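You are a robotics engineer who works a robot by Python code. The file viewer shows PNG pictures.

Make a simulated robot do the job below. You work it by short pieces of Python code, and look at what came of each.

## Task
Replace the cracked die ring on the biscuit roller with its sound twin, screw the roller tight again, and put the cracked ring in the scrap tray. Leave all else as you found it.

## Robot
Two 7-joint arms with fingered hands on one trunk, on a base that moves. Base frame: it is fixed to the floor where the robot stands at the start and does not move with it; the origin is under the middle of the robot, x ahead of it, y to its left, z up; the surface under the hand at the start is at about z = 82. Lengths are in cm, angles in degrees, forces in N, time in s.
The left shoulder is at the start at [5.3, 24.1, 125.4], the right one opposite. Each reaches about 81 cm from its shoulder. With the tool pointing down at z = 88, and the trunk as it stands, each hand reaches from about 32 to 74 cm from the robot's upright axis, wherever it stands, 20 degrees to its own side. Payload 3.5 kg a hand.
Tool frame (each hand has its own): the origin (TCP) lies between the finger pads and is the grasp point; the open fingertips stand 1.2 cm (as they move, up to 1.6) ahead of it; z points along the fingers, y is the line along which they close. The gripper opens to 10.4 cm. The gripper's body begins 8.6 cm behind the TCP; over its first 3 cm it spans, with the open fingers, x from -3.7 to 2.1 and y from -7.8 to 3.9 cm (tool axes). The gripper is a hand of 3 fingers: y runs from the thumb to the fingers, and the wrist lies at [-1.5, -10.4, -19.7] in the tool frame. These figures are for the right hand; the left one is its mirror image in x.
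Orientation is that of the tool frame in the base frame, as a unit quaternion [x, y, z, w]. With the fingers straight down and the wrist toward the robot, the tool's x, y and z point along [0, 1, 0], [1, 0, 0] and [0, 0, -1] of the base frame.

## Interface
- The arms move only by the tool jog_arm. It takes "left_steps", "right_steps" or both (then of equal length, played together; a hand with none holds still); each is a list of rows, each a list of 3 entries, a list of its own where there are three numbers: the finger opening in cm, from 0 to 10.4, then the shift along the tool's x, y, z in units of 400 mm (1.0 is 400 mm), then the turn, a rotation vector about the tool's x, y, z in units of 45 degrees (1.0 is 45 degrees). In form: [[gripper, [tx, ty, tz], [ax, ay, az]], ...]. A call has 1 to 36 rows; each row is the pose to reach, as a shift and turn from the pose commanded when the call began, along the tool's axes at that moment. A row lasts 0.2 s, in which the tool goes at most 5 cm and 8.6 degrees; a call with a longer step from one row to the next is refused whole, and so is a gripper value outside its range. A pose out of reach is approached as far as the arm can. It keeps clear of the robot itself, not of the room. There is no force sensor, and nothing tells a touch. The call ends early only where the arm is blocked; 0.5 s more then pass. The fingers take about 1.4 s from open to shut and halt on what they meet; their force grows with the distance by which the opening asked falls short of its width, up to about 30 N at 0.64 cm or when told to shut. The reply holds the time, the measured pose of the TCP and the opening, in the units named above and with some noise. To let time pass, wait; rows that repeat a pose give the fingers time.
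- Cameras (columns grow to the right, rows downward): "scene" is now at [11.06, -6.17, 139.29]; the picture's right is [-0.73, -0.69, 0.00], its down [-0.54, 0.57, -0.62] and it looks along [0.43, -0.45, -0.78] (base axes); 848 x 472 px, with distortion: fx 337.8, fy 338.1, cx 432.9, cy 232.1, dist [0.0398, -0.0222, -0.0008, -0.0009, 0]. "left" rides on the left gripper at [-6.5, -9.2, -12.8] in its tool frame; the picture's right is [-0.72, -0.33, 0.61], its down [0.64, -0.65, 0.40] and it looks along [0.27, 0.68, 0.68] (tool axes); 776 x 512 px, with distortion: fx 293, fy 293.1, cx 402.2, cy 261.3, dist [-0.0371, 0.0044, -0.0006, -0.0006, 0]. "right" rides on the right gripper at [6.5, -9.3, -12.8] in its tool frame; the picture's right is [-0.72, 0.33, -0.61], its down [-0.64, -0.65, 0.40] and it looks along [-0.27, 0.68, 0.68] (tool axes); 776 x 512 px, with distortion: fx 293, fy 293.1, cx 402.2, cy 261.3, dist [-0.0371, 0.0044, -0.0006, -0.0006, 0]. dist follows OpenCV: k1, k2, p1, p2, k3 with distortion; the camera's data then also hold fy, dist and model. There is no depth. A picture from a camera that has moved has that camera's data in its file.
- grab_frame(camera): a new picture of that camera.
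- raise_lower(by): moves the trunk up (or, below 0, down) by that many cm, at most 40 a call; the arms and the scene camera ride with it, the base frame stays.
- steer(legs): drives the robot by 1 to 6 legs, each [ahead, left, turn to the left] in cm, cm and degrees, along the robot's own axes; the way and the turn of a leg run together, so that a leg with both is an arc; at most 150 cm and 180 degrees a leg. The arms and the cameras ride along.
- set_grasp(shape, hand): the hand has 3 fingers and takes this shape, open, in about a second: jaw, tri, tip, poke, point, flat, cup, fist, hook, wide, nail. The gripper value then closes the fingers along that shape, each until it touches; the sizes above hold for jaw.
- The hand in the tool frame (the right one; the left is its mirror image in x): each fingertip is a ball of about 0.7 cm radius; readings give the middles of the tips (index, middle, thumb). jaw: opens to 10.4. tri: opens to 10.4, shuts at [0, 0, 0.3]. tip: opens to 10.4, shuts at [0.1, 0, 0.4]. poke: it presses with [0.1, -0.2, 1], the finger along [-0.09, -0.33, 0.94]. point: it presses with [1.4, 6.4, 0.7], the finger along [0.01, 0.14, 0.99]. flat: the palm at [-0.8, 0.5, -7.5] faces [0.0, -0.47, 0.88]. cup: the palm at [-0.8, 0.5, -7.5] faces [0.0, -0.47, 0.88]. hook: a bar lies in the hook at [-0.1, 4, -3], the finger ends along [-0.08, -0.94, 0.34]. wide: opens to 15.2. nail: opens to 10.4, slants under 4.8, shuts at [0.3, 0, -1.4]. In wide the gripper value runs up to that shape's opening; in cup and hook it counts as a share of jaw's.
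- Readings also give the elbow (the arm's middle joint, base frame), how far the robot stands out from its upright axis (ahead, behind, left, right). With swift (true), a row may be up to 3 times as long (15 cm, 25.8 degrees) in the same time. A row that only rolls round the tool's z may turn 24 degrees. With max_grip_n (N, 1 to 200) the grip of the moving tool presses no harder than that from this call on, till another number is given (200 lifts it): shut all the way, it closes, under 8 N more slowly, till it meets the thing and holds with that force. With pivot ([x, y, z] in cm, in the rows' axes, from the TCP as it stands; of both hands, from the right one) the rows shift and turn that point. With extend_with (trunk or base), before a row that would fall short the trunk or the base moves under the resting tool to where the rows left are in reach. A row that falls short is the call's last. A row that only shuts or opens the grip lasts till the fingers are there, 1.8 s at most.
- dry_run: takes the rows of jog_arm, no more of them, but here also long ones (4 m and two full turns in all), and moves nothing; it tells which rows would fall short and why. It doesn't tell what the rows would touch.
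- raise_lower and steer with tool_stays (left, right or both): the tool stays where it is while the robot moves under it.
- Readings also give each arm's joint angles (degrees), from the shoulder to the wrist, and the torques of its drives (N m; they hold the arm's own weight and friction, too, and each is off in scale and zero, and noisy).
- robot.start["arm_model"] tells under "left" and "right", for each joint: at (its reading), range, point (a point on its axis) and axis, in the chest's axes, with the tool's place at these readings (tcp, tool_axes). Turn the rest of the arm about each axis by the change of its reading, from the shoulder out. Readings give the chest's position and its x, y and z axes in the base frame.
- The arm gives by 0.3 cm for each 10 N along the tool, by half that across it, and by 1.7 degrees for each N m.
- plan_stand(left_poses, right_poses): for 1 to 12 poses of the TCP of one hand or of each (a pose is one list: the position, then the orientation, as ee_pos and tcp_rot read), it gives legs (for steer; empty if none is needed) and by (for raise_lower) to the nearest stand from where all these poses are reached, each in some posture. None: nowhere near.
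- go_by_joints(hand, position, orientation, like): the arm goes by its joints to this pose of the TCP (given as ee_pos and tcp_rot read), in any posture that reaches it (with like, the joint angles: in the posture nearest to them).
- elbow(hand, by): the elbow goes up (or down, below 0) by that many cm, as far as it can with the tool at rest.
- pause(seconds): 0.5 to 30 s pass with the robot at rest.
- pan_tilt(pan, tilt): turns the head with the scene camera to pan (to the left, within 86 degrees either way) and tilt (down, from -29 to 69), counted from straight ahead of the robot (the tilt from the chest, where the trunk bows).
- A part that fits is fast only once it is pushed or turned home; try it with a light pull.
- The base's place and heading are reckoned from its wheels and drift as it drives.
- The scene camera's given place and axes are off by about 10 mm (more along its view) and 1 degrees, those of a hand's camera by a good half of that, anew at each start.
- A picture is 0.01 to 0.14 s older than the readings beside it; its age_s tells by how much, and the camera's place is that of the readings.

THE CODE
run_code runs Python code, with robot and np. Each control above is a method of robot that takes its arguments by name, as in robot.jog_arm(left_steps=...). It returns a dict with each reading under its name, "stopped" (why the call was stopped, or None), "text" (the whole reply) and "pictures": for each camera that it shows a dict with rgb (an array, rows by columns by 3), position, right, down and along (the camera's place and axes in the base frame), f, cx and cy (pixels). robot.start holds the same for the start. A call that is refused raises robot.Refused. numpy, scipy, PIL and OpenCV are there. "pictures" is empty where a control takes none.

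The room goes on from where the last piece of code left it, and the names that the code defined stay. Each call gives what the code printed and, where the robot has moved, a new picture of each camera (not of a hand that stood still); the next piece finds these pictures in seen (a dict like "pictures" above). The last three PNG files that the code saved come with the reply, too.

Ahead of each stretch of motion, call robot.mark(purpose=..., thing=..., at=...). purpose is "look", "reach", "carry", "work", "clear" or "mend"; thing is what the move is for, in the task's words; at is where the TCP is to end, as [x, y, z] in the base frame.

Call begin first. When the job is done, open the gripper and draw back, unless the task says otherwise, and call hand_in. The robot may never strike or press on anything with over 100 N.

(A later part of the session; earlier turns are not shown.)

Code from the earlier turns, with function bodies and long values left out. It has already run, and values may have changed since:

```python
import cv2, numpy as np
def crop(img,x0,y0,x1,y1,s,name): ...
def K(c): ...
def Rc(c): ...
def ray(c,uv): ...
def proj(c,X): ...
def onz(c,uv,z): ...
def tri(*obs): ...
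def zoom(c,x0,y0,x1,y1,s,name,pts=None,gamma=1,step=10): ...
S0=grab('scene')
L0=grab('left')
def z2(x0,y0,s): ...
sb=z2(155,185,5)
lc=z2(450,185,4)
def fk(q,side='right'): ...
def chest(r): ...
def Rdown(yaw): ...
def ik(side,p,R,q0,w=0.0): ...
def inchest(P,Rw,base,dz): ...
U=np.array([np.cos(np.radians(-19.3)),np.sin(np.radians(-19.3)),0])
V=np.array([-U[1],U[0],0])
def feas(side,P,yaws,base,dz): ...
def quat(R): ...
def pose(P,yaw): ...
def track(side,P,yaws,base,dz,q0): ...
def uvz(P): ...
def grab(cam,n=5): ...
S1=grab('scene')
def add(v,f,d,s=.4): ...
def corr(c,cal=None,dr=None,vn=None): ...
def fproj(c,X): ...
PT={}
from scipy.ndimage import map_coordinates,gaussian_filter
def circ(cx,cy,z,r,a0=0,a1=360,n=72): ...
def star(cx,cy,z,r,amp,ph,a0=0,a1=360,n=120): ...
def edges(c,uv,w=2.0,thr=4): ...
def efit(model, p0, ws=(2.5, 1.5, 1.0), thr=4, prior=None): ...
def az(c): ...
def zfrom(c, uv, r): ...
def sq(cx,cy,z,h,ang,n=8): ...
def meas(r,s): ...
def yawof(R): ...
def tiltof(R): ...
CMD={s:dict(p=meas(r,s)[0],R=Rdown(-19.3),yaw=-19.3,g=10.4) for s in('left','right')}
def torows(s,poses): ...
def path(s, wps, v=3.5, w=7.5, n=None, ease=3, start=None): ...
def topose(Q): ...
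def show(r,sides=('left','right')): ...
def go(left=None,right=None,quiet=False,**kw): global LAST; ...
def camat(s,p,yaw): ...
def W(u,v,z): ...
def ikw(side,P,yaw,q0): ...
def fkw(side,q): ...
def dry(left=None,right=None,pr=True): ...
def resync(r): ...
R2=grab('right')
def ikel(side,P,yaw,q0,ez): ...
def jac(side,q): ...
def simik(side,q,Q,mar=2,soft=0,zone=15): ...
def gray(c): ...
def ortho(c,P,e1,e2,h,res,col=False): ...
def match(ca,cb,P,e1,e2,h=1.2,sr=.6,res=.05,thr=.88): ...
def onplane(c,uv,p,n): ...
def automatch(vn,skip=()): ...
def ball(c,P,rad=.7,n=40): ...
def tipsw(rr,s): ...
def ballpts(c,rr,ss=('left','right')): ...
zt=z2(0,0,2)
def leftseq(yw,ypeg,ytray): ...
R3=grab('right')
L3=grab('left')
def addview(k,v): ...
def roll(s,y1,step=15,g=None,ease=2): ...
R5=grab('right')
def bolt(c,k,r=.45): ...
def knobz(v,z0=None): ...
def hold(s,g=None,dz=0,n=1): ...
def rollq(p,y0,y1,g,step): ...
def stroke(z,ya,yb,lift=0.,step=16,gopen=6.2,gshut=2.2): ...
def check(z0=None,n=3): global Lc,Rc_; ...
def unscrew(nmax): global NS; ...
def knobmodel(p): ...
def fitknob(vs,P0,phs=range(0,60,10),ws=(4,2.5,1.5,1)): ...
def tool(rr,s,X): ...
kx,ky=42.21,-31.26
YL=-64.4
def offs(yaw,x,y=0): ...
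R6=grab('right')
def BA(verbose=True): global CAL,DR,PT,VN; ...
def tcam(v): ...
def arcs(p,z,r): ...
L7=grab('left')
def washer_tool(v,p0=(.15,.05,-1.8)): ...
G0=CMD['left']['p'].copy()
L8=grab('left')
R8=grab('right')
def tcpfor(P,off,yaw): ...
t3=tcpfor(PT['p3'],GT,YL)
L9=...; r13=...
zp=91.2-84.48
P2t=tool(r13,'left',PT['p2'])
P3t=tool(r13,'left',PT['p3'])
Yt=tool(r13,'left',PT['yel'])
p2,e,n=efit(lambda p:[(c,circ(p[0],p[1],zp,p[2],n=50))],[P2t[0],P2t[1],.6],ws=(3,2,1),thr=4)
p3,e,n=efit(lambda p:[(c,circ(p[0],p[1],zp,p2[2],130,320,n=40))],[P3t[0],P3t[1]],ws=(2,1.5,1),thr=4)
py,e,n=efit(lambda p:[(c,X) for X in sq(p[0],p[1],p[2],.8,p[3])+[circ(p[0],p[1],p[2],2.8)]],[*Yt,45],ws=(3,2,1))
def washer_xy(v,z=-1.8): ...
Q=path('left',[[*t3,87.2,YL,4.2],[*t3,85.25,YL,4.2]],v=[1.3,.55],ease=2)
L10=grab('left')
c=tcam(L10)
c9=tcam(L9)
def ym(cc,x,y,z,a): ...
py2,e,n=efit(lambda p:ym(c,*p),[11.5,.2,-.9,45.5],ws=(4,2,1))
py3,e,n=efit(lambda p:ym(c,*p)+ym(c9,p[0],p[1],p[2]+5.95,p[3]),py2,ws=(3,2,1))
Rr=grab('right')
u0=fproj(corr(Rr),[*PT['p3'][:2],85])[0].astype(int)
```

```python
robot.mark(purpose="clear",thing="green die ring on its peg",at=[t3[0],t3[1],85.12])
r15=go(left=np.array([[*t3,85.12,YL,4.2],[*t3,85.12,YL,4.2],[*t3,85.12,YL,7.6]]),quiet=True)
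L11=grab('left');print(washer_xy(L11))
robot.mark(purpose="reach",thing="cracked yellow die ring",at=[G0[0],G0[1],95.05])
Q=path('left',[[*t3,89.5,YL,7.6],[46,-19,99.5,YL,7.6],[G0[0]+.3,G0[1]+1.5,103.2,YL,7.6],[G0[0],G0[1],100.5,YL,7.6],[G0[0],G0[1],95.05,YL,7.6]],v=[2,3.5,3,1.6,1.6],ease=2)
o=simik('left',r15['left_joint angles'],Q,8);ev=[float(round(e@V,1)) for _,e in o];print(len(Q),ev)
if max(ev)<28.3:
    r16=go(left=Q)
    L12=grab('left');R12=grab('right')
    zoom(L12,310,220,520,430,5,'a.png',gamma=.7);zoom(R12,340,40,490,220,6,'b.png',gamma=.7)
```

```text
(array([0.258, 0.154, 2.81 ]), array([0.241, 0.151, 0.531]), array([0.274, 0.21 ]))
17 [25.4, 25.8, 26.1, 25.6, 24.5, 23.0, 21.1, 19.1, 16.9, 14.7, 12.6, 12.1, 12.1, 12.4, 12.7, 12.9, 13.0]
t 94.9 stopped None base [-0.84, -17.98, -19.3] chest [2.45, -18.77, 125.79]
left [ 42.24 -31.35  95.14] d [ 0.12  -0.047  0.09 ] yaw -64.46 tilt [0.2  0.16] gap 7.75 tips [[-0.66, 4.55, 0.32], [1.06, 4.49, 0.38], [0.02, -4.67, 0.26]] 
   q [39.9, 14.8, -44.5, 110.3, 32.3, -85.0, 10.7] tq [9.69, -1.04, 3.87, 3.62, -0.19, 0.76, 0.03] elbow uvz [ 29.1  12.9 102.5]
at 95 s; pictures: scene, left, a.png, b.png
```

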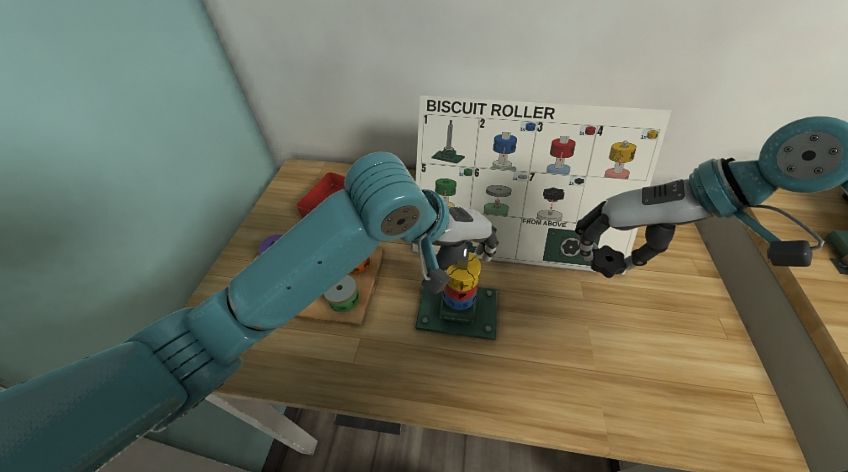

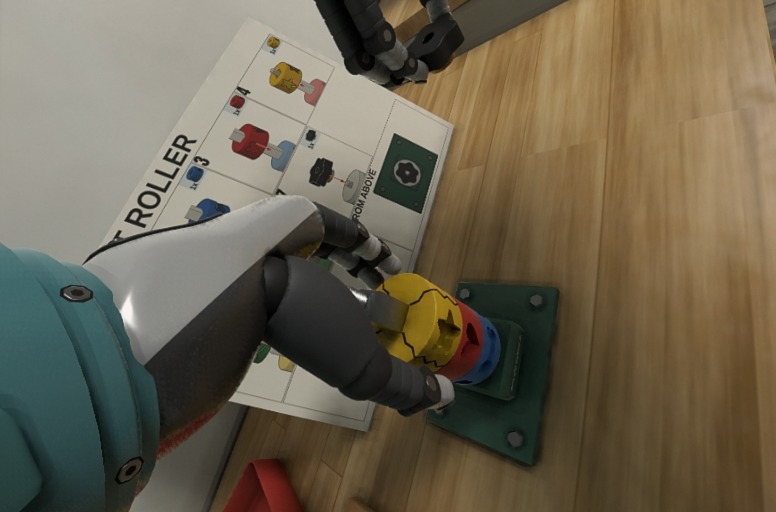

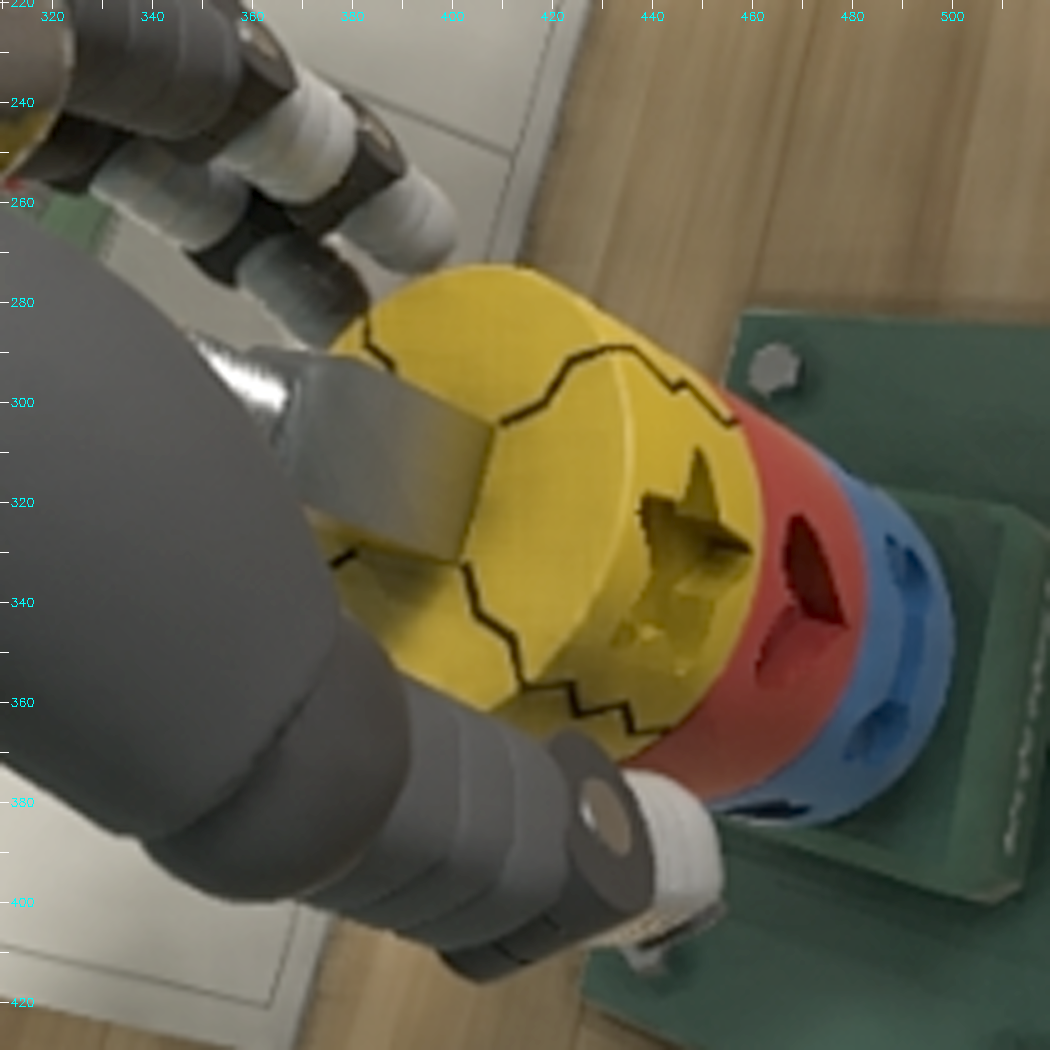

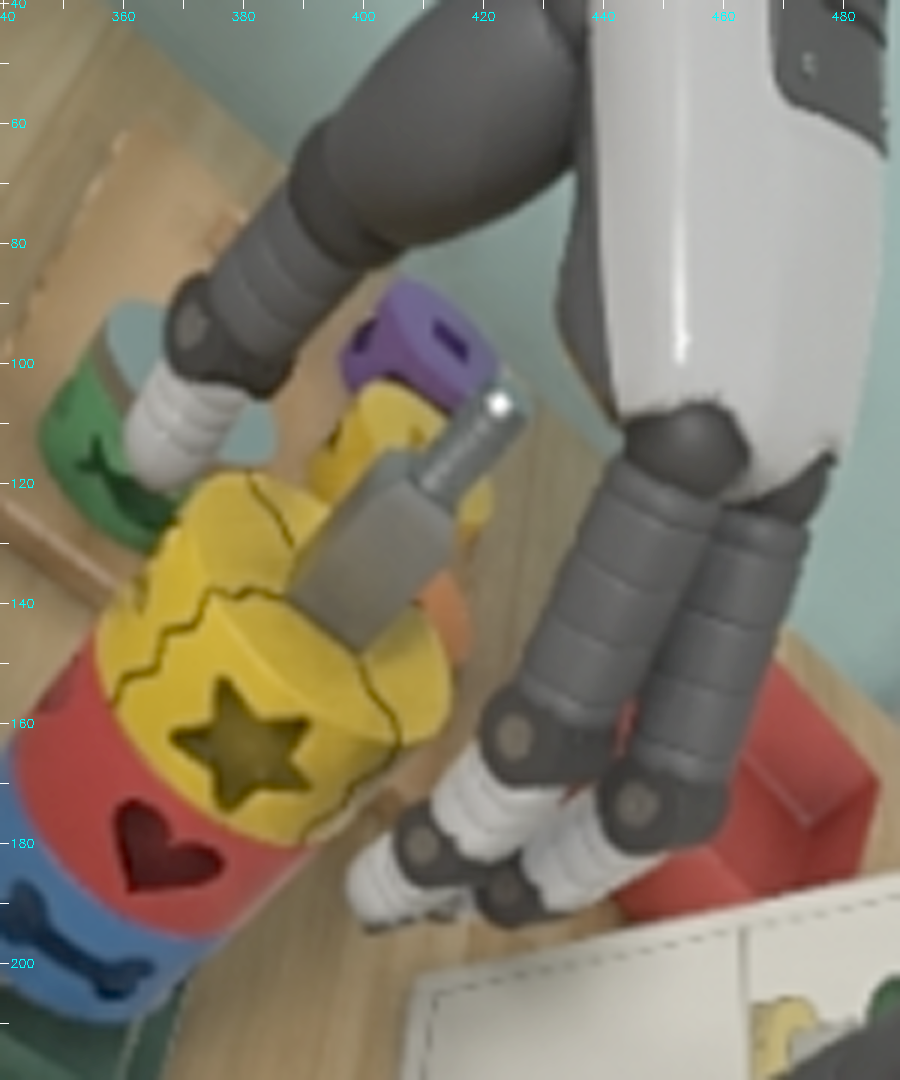

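```python
c=tcam(L12)
def ringm(c,p,hole=True,r=2.78):
    m=[(c,circ(p[0],p[1],p[2],r,-10,130,50)),(c,circ(p[0],p[1],p[2],r,130,260,40)),(c,circ(p[0],p[1],p[2]+2.98,r,175,290,40))]
    if hole: m+=[(c,X) for X in sq(p[0],p[1],p[2],.8,p[3],10)]
    return m
pr,e,n=efit(lambda p:ringm(c,p),[.15,.05,-.85,45],ws=(3,2,1));print(pr,e,n)
f5=z2(310,220,5)
A=onz(c,f5(499,427),pr[2]);B=onz(c,f5(461,563),pr[2]);print(A,B,np.linalg.norm(A-B),np.degrees(np.arctan2(*(A-B)[[1,0]])))
zoom(L12,340,250,480,390,7,'a.png',gamma=.8,pts=np.vstack([fproj(c,X) for _,X in ringm(c,pr)]))
REF=pr.copy()
robot.mark(purpose="reach",thing="cracked yellow die ring",at=CMD['left']['p'].tolist())
r17=go(left=hold('left',g=4.2),quiet=True)
L13=grab('left');c=tcam(L13);print(efit(lambda p:ringm(c,p),pr,ws=(3,2,1)),r17['left_finger_gap'],r17['left_fingertips'])
robot.mark(purpose="carry",thing="cracked yellow die ring off the shaft",at=[G0[0],G0[1],104])
Q=path('left',[[G0[0],G0[1],104,YL,4.2]],v=.95,ease=3)
r18=go(left=Q)
L14=grab('left');R14=grab('right');c=tcam(L14);pr2,e,n=efit(lambda p:ringm(c,p),pr,ws=(3,2,1));print(pr2,e,n)
zoom(L14,340,250,520,430,5,'b.png',gamma=.8,pts=np.vstack([fproj(c,X) for _,X in ringm(c,pr2)]));zoom(R14,340,10,500,200,5,'c.png',gamma=.7)
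```

```text
[ 0.14   0.038 -0.677 45.953] 0.22 120
[-0.967  0.033 -0.677] [ 0.16  -1.091 -0.677] 1.5913361135450979 135.06352040235657
(array([ 0.167,  0.041, -0.689, 44.716]), np.float64(0.23), 112) 4.58 [[-0.64, 2.99, 0.37], [1.17, 2.95, 0.3], [-0.09, -3.33, 0.23]]
t 99.1 stopped None base [-0.84, -17.98, -19.3] chest [2.46, -18.77, 125.77]
left [ 42.16 -31.36 104.07] d [ 0.04  -0.057  0.07 ] yaw -64.46 tilt [0.11 0.03] gap 4.57 tips [[-0.64, 2.92, 0.38], [1.1, 2.92, 0.36], [-0.03, -3.48, 0.23]] 
   q [51.3, 12.8, -41.8, 113.9, 40.1, -97.1, 16.3] tq [11.01, -1.2, 4.62, 3.05, -0.11, 0.67, -0.06] elbow uvz [ 33.4  11.9 106.2]
[ 0.197 -0.003 -0.712 45.909] 0.21 131
at 99 s; pictures: scene, left, a.png, b.png, c.png
```

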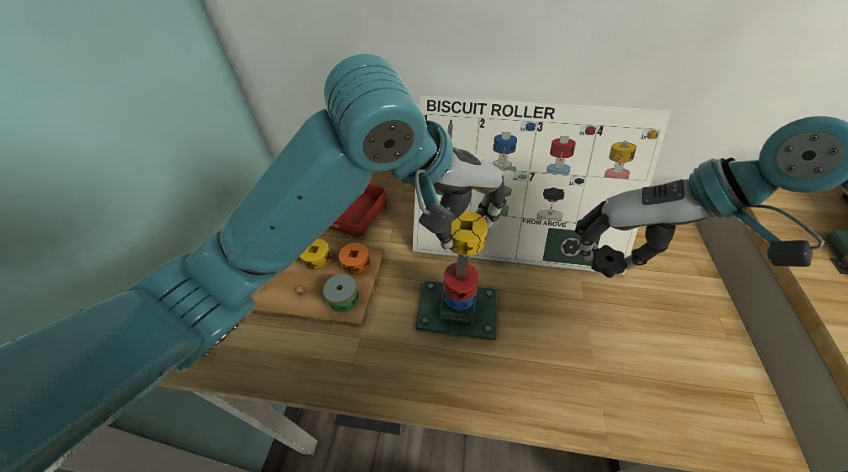

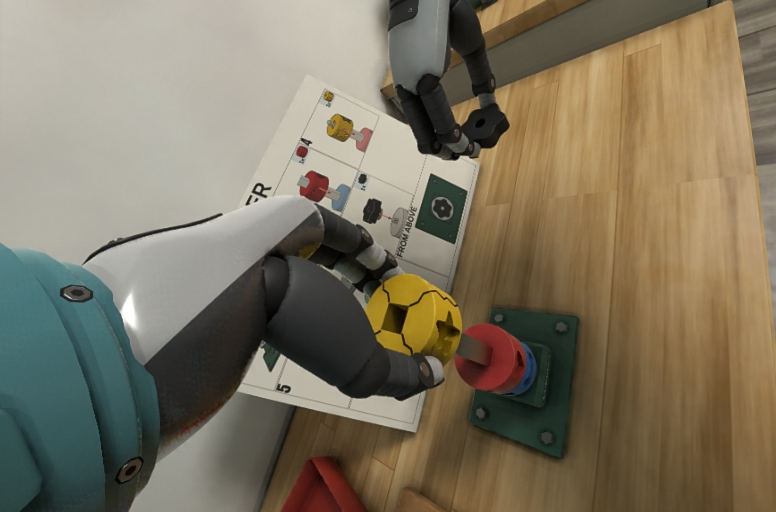

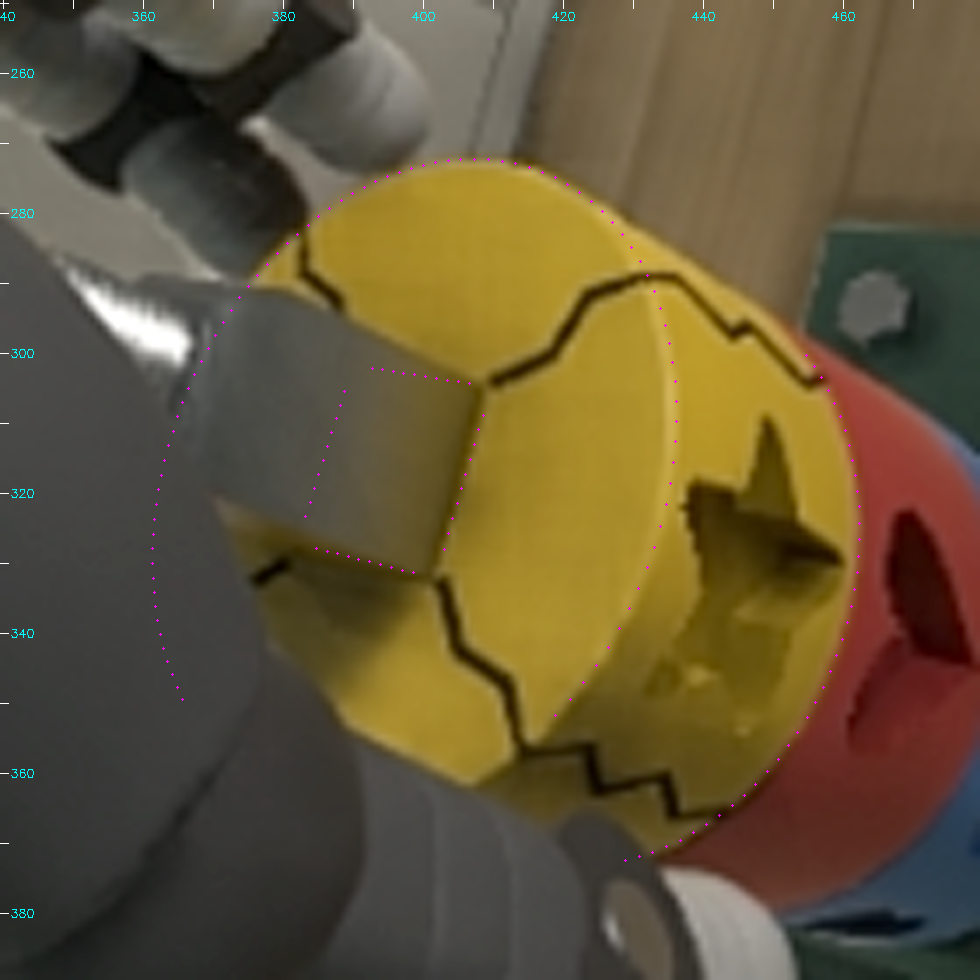

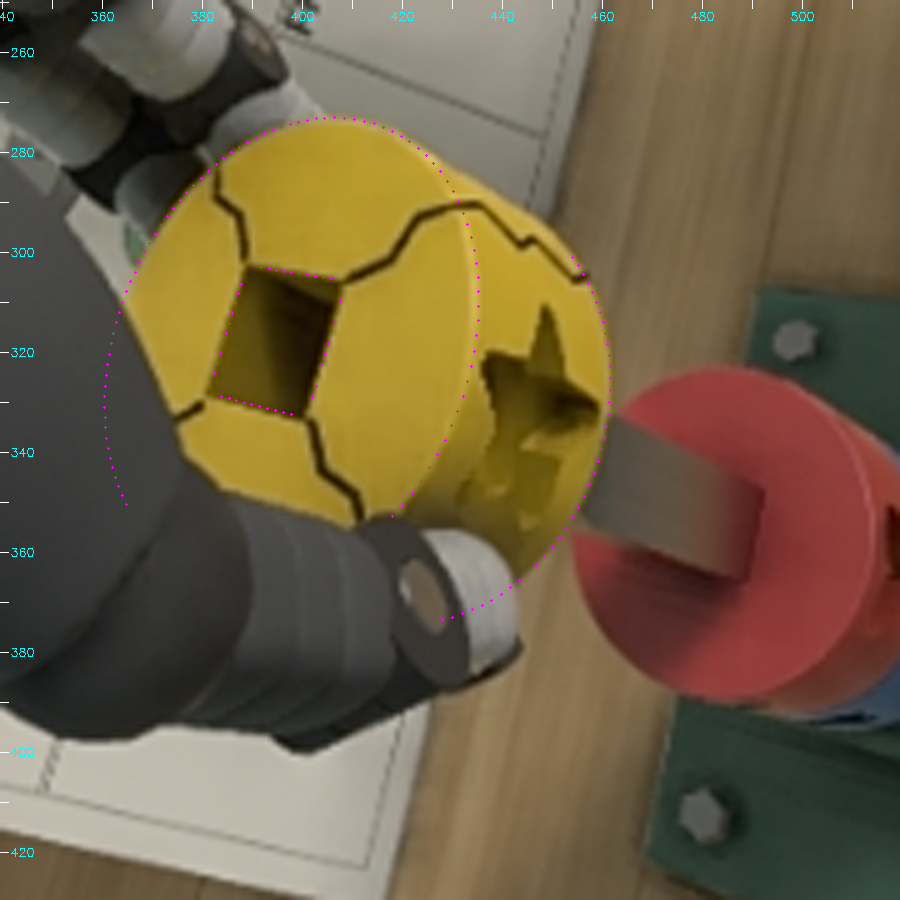

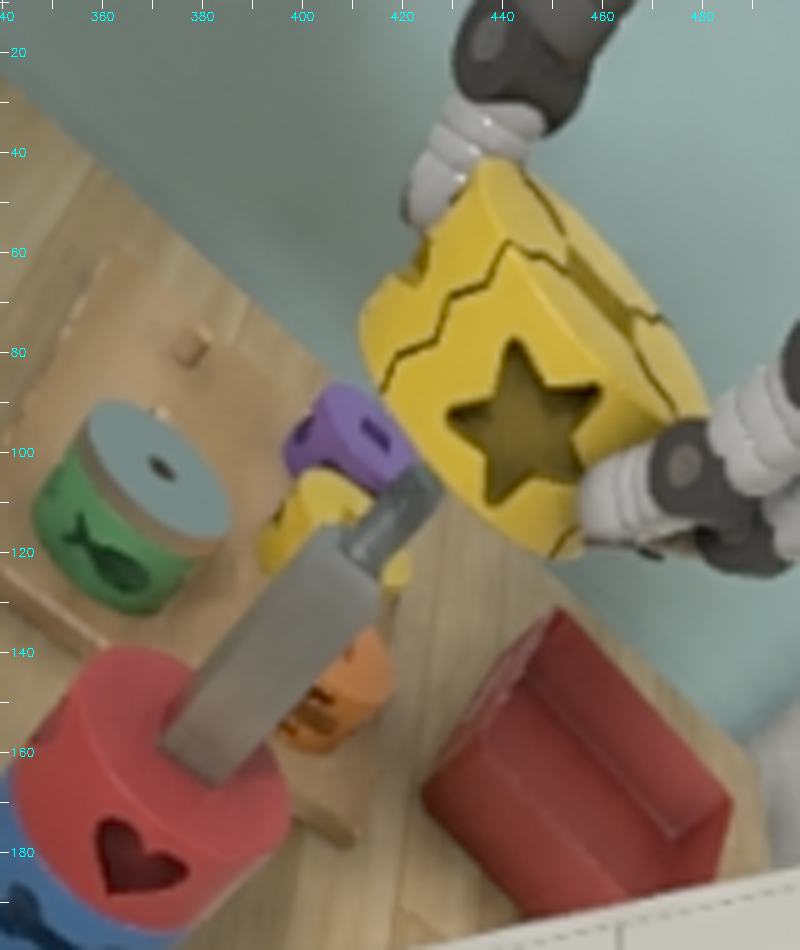

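```python
for k,v in(('L9',L9),('L10',L10),('L14',L14)):
    addview(k,v)
c=corr(L14);print(efit(lambda p:[(c,circ(p[0],p[1],92.9,2.78,n=100))],[kx,ky],ws=(3,2,1)))
def planez(va,vb,P,h,zs):
    out=[]
    for z in zs:
        a,_=ortho(corr(va),[P[0],P[1],z],U,V,h,.06);b,_=ortho(corr(vb),[P[0],P[1],z],U,V,h,.06)
        a=gaussian_filter(a,1.5)-gaussian_filter(a,10);b=gaussian_filter(b,1.5)-gaussian_filter(b,10)
        out.append(np.corrcoef(a.ravel(),b.ravel())[0,1])
    return zs[int(np.argmax(out))],round(max(out),2)
BA(False);zs=np.arange(81,83.5,.05)
for va,vb in((L9,S1),(L9,R5),(L14,R5),(L9,R6),(L9,L3),(R3,R5),(L14,R6)):
    print(va['name'],vb['name'],planez(va,vb,W(37,-12,0),4,zs))
cS0,cL0,cR2=[corr(v) for v in(S0,L0,R2)]
TR=[tri((cS0,sb(143,335)),(cL0,lc(90,385)),(cR2,zt(192,42))),tri((cS0,sb(210,108)),(cL0,lc(100,148)),(cR2,zt(403,67))),tri((cS0,sb(598,56)),(cL0,lc(460,55)),(cR2,zt(522,238))),tri((cS0,sb(578,272)),(cL0,lc(492,335)),(cR2,zt(335,251)))]
TC=np.mean([t_[0] for t_ in TR],0);print(TC,[t_[0] for t_ in TR])
print('floor corner',tri((cS0,sb(260,166)),(cL0,lc(137,184)),(cR2,zt(396,111))))
print(PT['yel'],PT['p3'],PT['washer'])
```

```text
L9 16 ['b4', 'yel']
L10 7 []
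L14 15 ['b2', 'b3', 'b4', 'fa']
(array([ 42.205, -31.378]), np.float64(0.12), 80)
L9 S1 (np.float64(82.04999999999994), np.float64(0.91))
L9 R5 (np.float64(82.04999999999994), np.float64(0.33))
L14 R5 (np.float64(81.99999999999994), np.float64(0.09))
L9 R6 (np.float64(81.84999999999995), np.float64(0.94))
L9 L3 (np.float64(81.59999999999997), np.float64(0.14))
R3 R5 (np.float64(81.74999999999996), np.float64(0.05))
L14 R6 (np.float64(81.74999999999996), np.float64(0.33))
[ 72.277 -11.983  86.167] [array([71.96 , -2.331, 85.922]), array([81.697, -9.153, 86.124]), array([ 72.679, -21.647,  86.311]), array([ 62.772, -14.799,  86.312])]
floor corner (array([81.406, -9.303, 82.689]), [array([ 0., -0.]), array([-0.,  0.]), array([-0.,  0.])])
[58.412 -6.229 86.171] [ 48.134 -11.038  84.47 ] [ 42.241 -31.243  99.78 ]
at 99 s; pictures: none, as the robot has not moved
```

```python
YT=-35
tt=np.array(TC[:2])-offs(YT,0.15,.05)
Q=path('left',[W(52,-7,103.5)+[YL+3,4.2],W(62,6,97)+[-50,4.2],[*tt,90,YT,4.2],[*tt,84.75,YT,4.2]],v=[3,3.5,3,1.3],ease=3)
o=simik('left',r18['left_joint angles'],Q,8);ev=[float(round(e@V,1)) for _,e in o];print(len(Q),ev,o[-1][0].round(0))
if dry(left=Q) and max(ev)<28:
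    robot.mark(purpose="carry",thing="cracked yellow die ring to the scrap tray",at=Q[-1,:3].tolist())
    r19=go(left=Q)
    L15=grab('left');c=tcam(L15);print(efit(lambda p:ringm(c,p),pr2,ws=(3,2,1)))
```

```text
19 [12.8, 14.3, 16.3, 18.1, 19.8, 20.9, 21.7, 22.0, 21.8, 21.3, 20.5, 19.5, 18.3, 17.0, 16.6, 16.2, 15.7, 15.4, 15.2] [ 58.  18. -26.  36.  44. -49. -21.]
every row is in reach
t 103.4 stopped None base [-0.84, -17.98, -19.3] chest [2.46, -18.77, 125.77]
left [ 72.22 -11.98  84.81] d [0.07  0.097 0.06 ] yaw -35.07 tilt [ 0.11 -0.46] gap 4.57 tips [[-0.58, 2.91, 0.36], [1.1, 2.92, 0.36], [-0.03, -3.37, 0.3]] 
   q [57.5, 17.9, -25.8, 36.0, 44.2, -48.9, -21.6] tq [15.01, 1.05, 2.42, 4.08, 0.13, 0.79, -0.11] elbow uvz [ 34.9  15.2 109.8]
(array([ 0.163, -0.01 , -0.719, 44.004]), np.float64(0.22), 132)
at 103 s; pictures: scene, left
```

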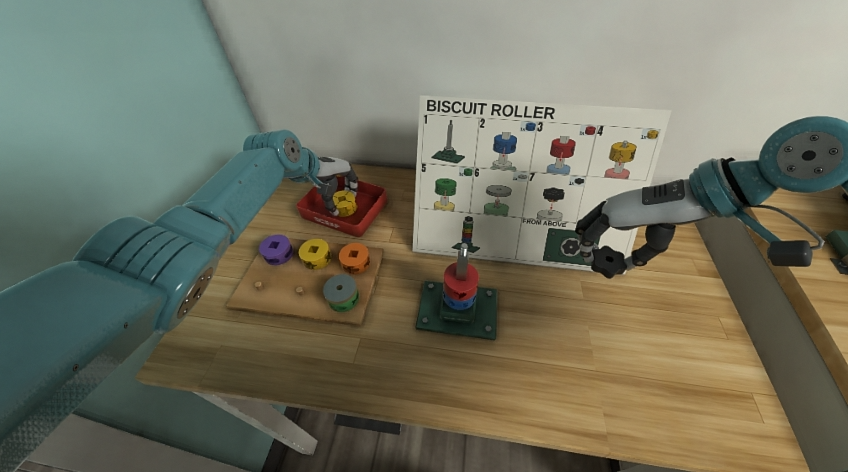

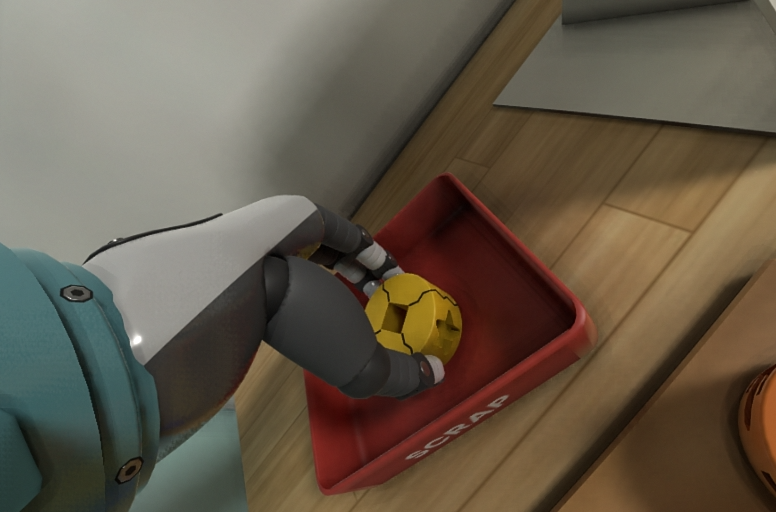

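```python
robot.mark(purpose="clear",thing="cracked yellow die ring in the scrap tray",at=[tt[0],tt[1],84.68])
r20=go(left=np.array([[*tt,84.68,YT,4.2],[*tt,84.68,YT,6.1]]),quiet=True)
L16=grab('left',2);c=tcam(L16);print(efit(lambda p:ringm(c,p),pr2,ws=(4,2,1)),r20['left_finger_gap'],r20['left_fingertips'])
ty=np.array([58.28,-6.24])
Q=path('left',[[*tt,88.3,YT,6.1],[65.5,-9.2,91,-50,7],[*ty,88.8,YL,7.4],[*ty,85.35,YL,7.4]],v=[1.6,2.8,2.8,1.3],ease=2)
o=simik('left',r20['left_joint angles'],Q,8);ev=[float(round(e@V,1)) for _,e in o];print(len(Q),ev,o[-1][0].round(0));print(Q.round(1))
if max(ev)<28 and r20['left_finger_gap']>5.7:
    robot.mark(purpose="reach",thing="sound yellow die ring",at=Q[-1,:3].tolist())
    r21=go(left=Q)
    L17=grab('left');c=tcam(L17);pn,e,n=efit(lambda p:ringm(c,p),pr2,ws=(4,2,1));print(pn,e,n)
    zoom(L17,340,250,480,390,7,'a.png',gamma=.8,pts=np.vstack([fproj(c,X) for _,X in ringm(c,pn)]))
```

```text
(array([ 0.153, -0.066, -0.655, 45.449]), np.float64(0.29), 141) 6.17 [[-0.53, 3.75, 0.45], [1.12, 3.71, 0.38], [0.03, -4.01, 0.36]]
13 [15.5, 16.0, 16.5, 18.4, 20.3, 21.9, 23.3, 24.6, 25.6, 25.8, 25.5, 25.2, 25.1] [ 30.  38. -21.  82.  65. -65. -38.]
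[[ 72.1 -12.1  85.4 -35.    6.1]
 [ 72.1 -12.1  86.8 -35.    6.1]
 [ 72.1 -12.1  88.3 -35.    6.1]
 [ 70.4 -11.3  89.7 -38.9   6.4]
 [ 68.3 -10.4  90.5 -43.9   6.7]
 [ 66.   -9.4  91.  -48.9   7. ]
 [ 63.7  -8.4  90.8 -53.7   7.1]
 [ 61.4  -7.5  90.4 -58.3   7.2]
 [ 59.2  -6.6  89.6 -62.6   7.4]
 [ 58.3  -6.2  88.3 -64.4   7.4]
 [ 58.3  -6.2  87.1 -64.4   7.4]
 [ 58.3  -6.2  85.9 -64.4   7.4]
 [ 58.3  -6.2  85.4 -64.4   7.4]]
t 107.7 stopped None base [-0.84, -17.98, -19.3] chest [2.44, -18.77, 125.83]
left [58.13 -6.14 85.36] d [-0.15  0.1   0.01] yaw -64.46 tilt [-0.2  -0.16] gap 7.39 tips [[-0.58, 4.33, 0.43], [1.06, 4.38, 0.46], [0.05, -4.51, 0.31]] 
   q [30.0, 39.2, -21.6, 82.0, 65.7, -64.3, -38.2] tq [8.91, 5.97, 4.94, 3.39, 0.32, 0.57, -0.13] elbow uvz [ 22.7  25.2 104.8]
[ 0.228  0.181 -0.737 45.723] 0.22 138
at 108 s; pictures: scene, left, a.png
```

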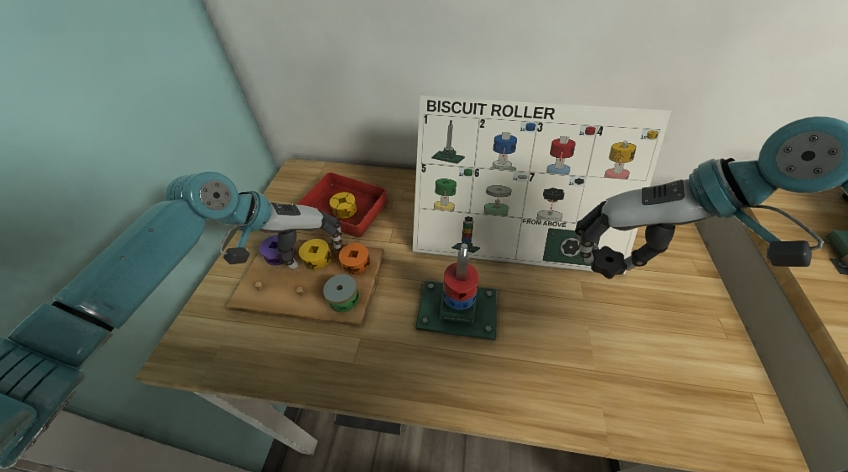

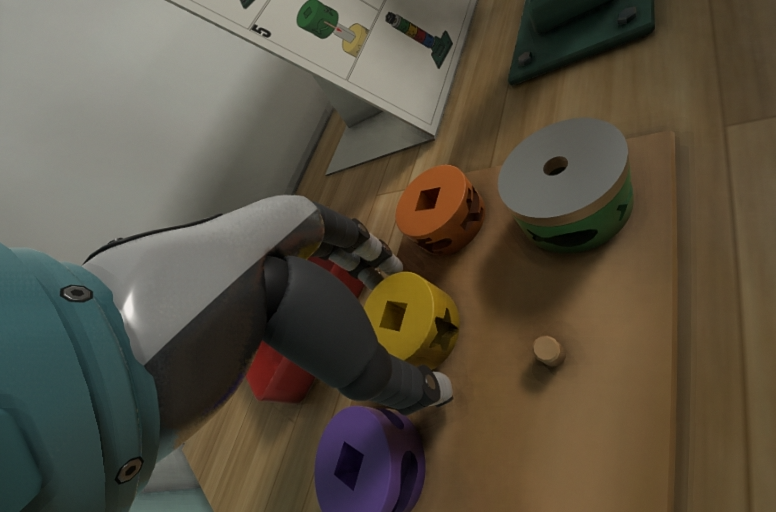

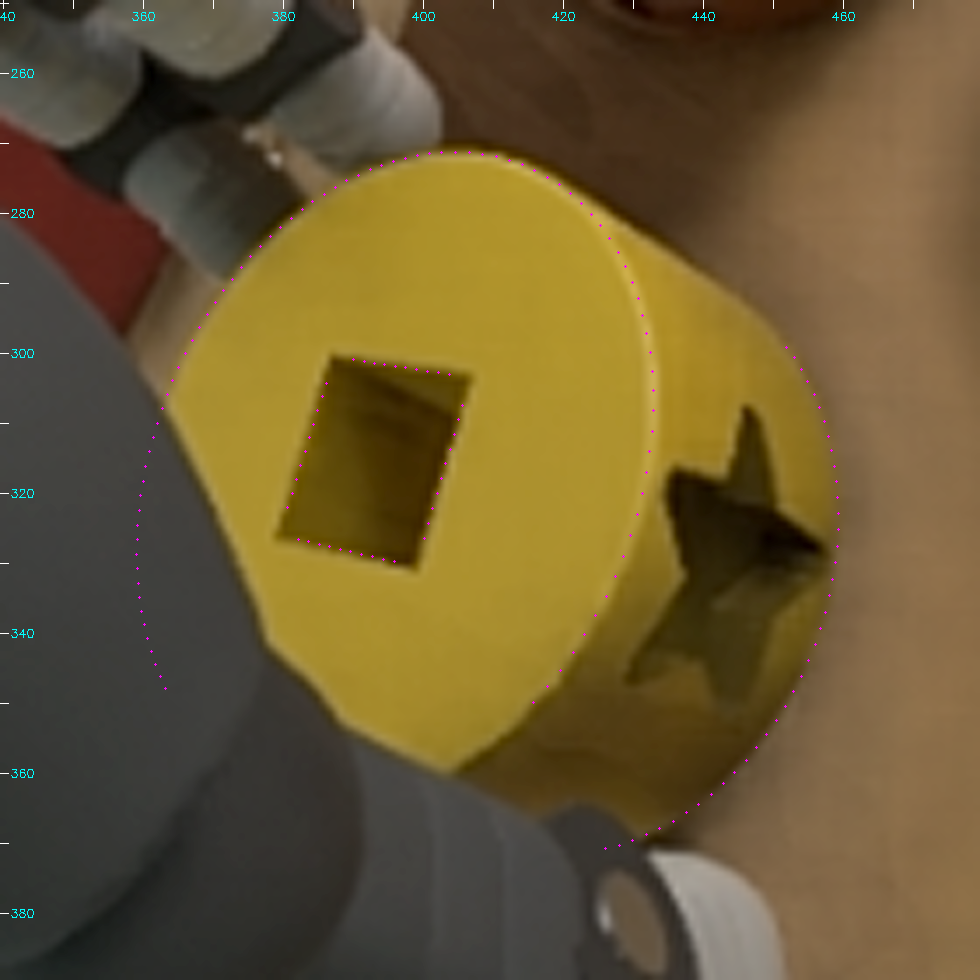

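```python
ty2=ty+offs(YL,.05,.14)
r22=go(left=np.array([[*ty2,85.35,YL,6.8],[*ty2,85.35,YL,4.2]]),quiet=True)
L18=grab('left',2);c=tcam(L18);print(efit(lambda p:ringm(c,p),pr2,ws=(4,2,1)),r22['left_finger_gap'],r22['left_fingertips'])
Q=path('left',[[*ty2,87.6,YL,4.2],[56,-9.5,94,YL,4.2],[47.5,-22,103.3,YL,4.2],[G0[0],G0[1],104,YL,4.2]],v=[1.0,2.5,3.3,2.6],ease=3)
o=simik('left',r22['left_joint angles'],Q,8);ev=[float(round(e@V,1)) for _,e in o];print(len(Q),ev,o[-1][0].round(0))
if max(ev)<28 and 4.3<r22['left_finger_gap']<5.2:
    robot.mark(purpose="carry",thing="sound yellow die ring onto the shaft",at=[G0[0],G0[1],95.05])
    r23=go(left=Q)
    L19=grab('left');R19=grab('right');c=tcam(L19);pn,e,n=efit(lambda p:ringm(c,p),pr2,ws=(4,2,1));print(pn,e,n)
    zoom(L19,340,250,520,430,5,'b.png',gamma=.8,pts=np.vstack([fproj(c,X) for _,X in ringm(c,pn)]));zoom(R19,340,10,500,200,5,'c.png',gamma=.7)
```

```text
(array([ 0.128,  0.241, -0.789, 46.79 ]), np.float64(0.25), 135) 4.7 [[-0.6, 3.15, 0.44], [1.19, 3.09, 0.41], [0.05, -3.21, 0.24]]
17 [25.3, 25.5, 25.8, 26.2, 26.4, 26.4, 26.2, 25.6, 24.7, 23.4, 21.9, 20.0, 18.3, 16.5, 14.6, 13.3, 12.7] [ 52.  14. -43. 114.  41. -96.  18.]
t 113.1 stopped None base [-0.84, -17.98, -19.3] chest [2.45, -18.76, 125.83]
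left [ 42.27 -31.53 103.92] d [ 0.15  -0.227 -0.08 ] yaw -64.46 tilt [-0.11 -0.03] gap 4.62 tips [[-0.7, 3.19, 0.41], [1.11, 3.07, 0.43], [0.05, -3.21, 0.24]] 
   q [52.7, 14.2, -43.6, 113.5, 41.6, -95.4, 17.9] tq [11.03, -2.16, 4.2, 2.79, -0.33, 0.79, -0.03] elbow uvz [ 33.3  12.5 106.7]
[ 0.134  0.226 -0.765 45.957] 0.2 127
at 113 s; pictures: scene, left, b.png, c.png
```

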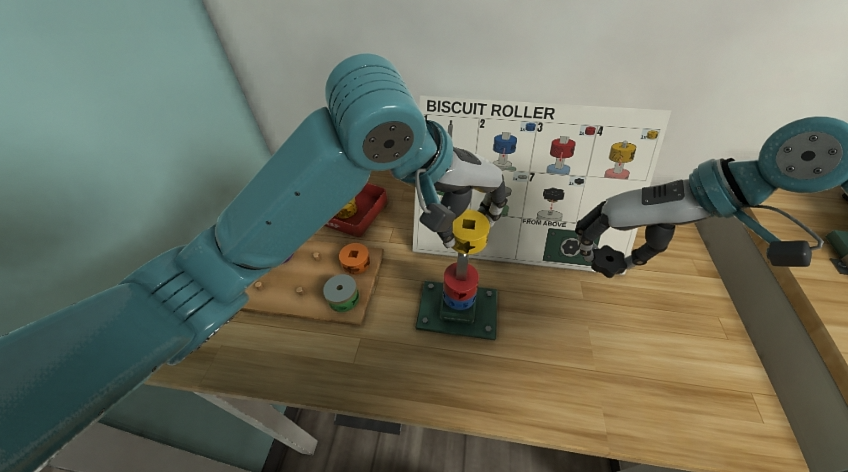

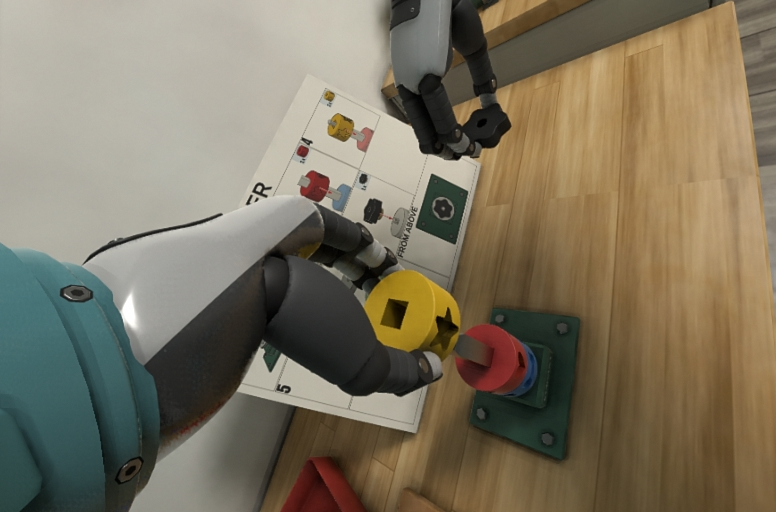

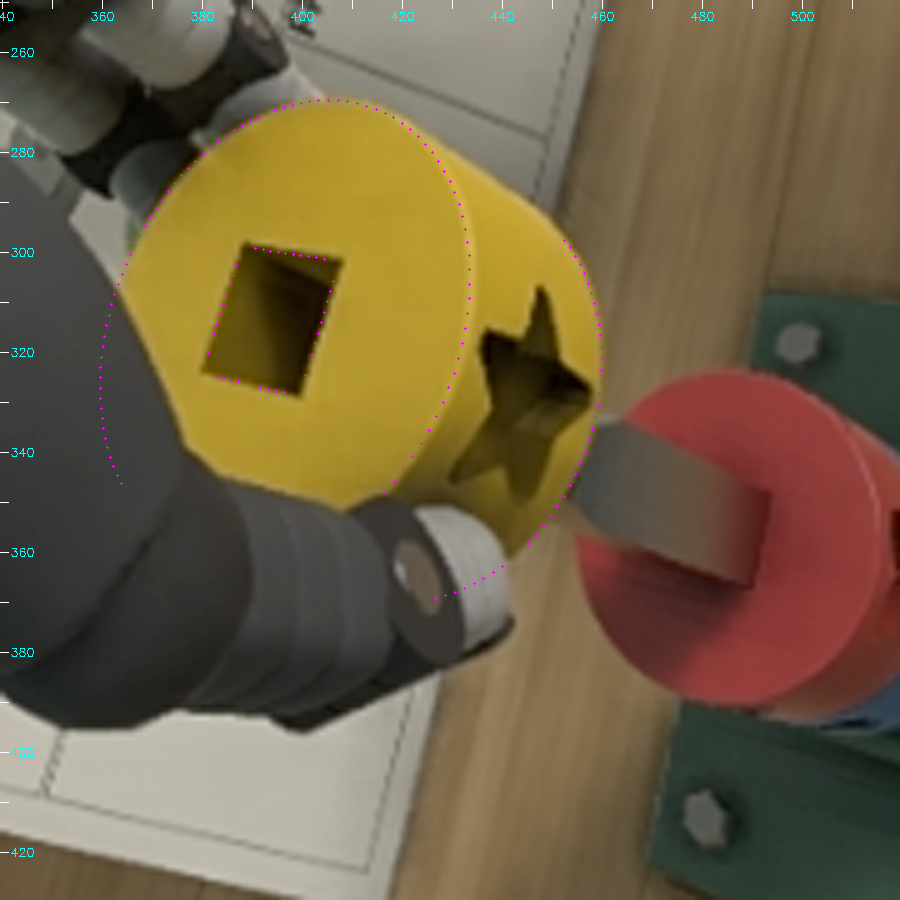

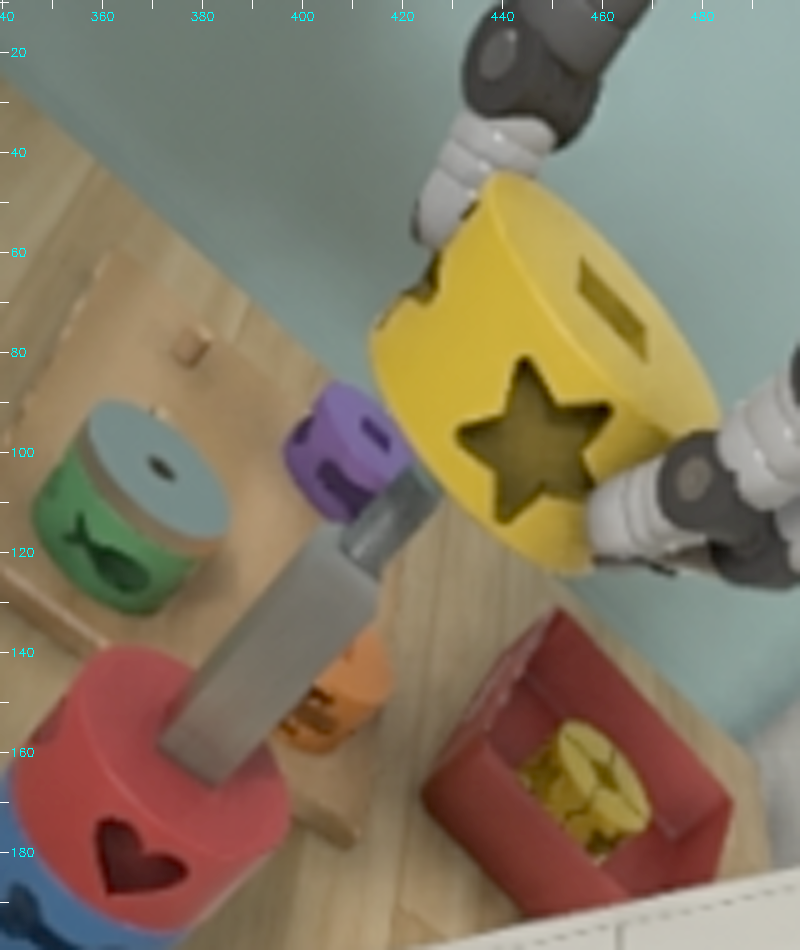

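```python
def ringxy(v,z=-.70,p0=(.15,.1,45.5)):
    c=tcam(v);return efit(lambda p:ringm(c,[p[0],p[1],z,p[2]]),p0,ws=(4,2,1))[0]
def topxy(v,z,p0=(.15,0)):
    c=tcam(v);return efit(lambda p:[(c,circ(p[0],p[1],z,2.78,70,360,n=100))],p0,ws=(3,2,1))[0]
print('ref on shaft',ringxy(L12),'old lifted',ringxy(L14),topxy(L14,11.2),'new',ringxy(L19),topxy(L19,11.2), 'green lifted',topxy(L8,8.2))
cR=corr(R14);a=np.degrees(np.arctan2(*(cR['position'][:2]-[kx,ky])[::-1]))
def sidefit(v,z0):
    c=dict(cR);c['rgb']=v['rgb'];c.pop('g',None);c.pop('gr',None)
    e1=np.array([-np.sin(np.radians(a)),np.cos(np.radians(a))])
    def m(p):
        x,y=np.array([kx,ky])+p[0]*e1;out=[(c,circ(x,y,p[1],2.78,a-88,a+35,50))]
        return out
    return efit(m,[0,z0],ws=(5,3,1.5,1))
print(a,[sidefit(v,101.7) for v in(R8,R14,R19)],[sidefit(v,89.85) for v in(R8,R14,R19)])
```

```text
ref on shaft [ 0.116  0.003 45.555] old lifted [ 0.18  -0.009 45.524] [ 0.089 -0.1  ] new [ 0.143  0.276 48.278] [ 0.042 -0.217] green lifted [-0.002 -0.028]
-124.1339786151168 [(array([ -1.663, 101.775]), np.float64(0.1), 14), (array([  0.179, 102.016]), np.float64(0.12), 49), (array([  0.502, 101.951]), np.float64(0.18), 50)] [(array([ 0.077, 90.137]), np.float64(0.1), 50), (array([ 0.121, 90.136]), np.float64(0.1), 48), (array([ 0.104, 90.132]), np.float64(0.1), 49)]
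at 113 s; pictures: none, as the robot has not moved
```

```python
def holefit(v,z=-.7,p0=(.15,.1,45.5,.8)):
    c=tcam(v);p=np.array(p0,float)
    for i in range(3): p,e,n=efit(lambda p:[(c,X) for X in sq(p[0],p[1],z,p[3],p[2],14)],p,ws=(3,1.5,1),thr=8)
    return p,e,n
print(holefit(L14,p0=(.18,0,45.5,.8)),holefit(L19,p0=(.17,.27,45.5,.8)),holefit(L17,p0=(.25,.21,45.5,.8)))
G1=G0[:2]+offs(YL,-.07,-.40)
Q=np.array([[*(G0[:2]*.4+G1*.6),103.8,YL,4.2],[*G1,103.5,YL,4.2]])
r24=go(left=Q)
L20=grab('left');R20=grab('right')
print(holefit(L20,p0=(.17,.27,45.5,.8)),topxy(L20,10.7),sidefit(R20,101.4),sidefit(R20,90.1))
zoom(R20,340,10,500,200,5,'c.png',gamma=.7)
```

```text
(array([ 0.227, -0.   , 46.158,  0.826]), np.float64(0.1), 56) (array([ 0.154,  0.292, 46.669,  0.827]), np.float64(0.1), 56) (array([ 0.266,  0.217, 45.228,  0.825]), np.float64(0.1), 56)
t 113.9 stopped None base [-0.84, -17.98, -19.3] chest [2.45, -18.77, 125.83]
left [ 41.94 -31.   103.53] d [ 0.056 -0.027  0.03 ] yaw -64.46 tilt [-0.22 -0.05] gap 4.58 tips [[-0.54, 3.19, 0.35], [1.29, 3.09, 0.41], [-0.27, -3.19, 0.25]] 
   q [51.6, 15.0, -43.8, 114.8, 41.3, -95.1, 18.1] tq [10.83, -1.01, 4.56, 3.04, -0.21, 0.69, -0.04] elbow uvz [ 33.4  13.1 106.6]
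(array([ 0.128,  0.273, 43.445,  0.826]), np.float64(0.1), 56) [0.255 0.277] (array([ -0.046, 101.475]), np.float64(0.1), 50) (array([ 0.099, 90.145]), np.float64(0.1), 48)
at 114 s; pictures: scene, left, c.png
```

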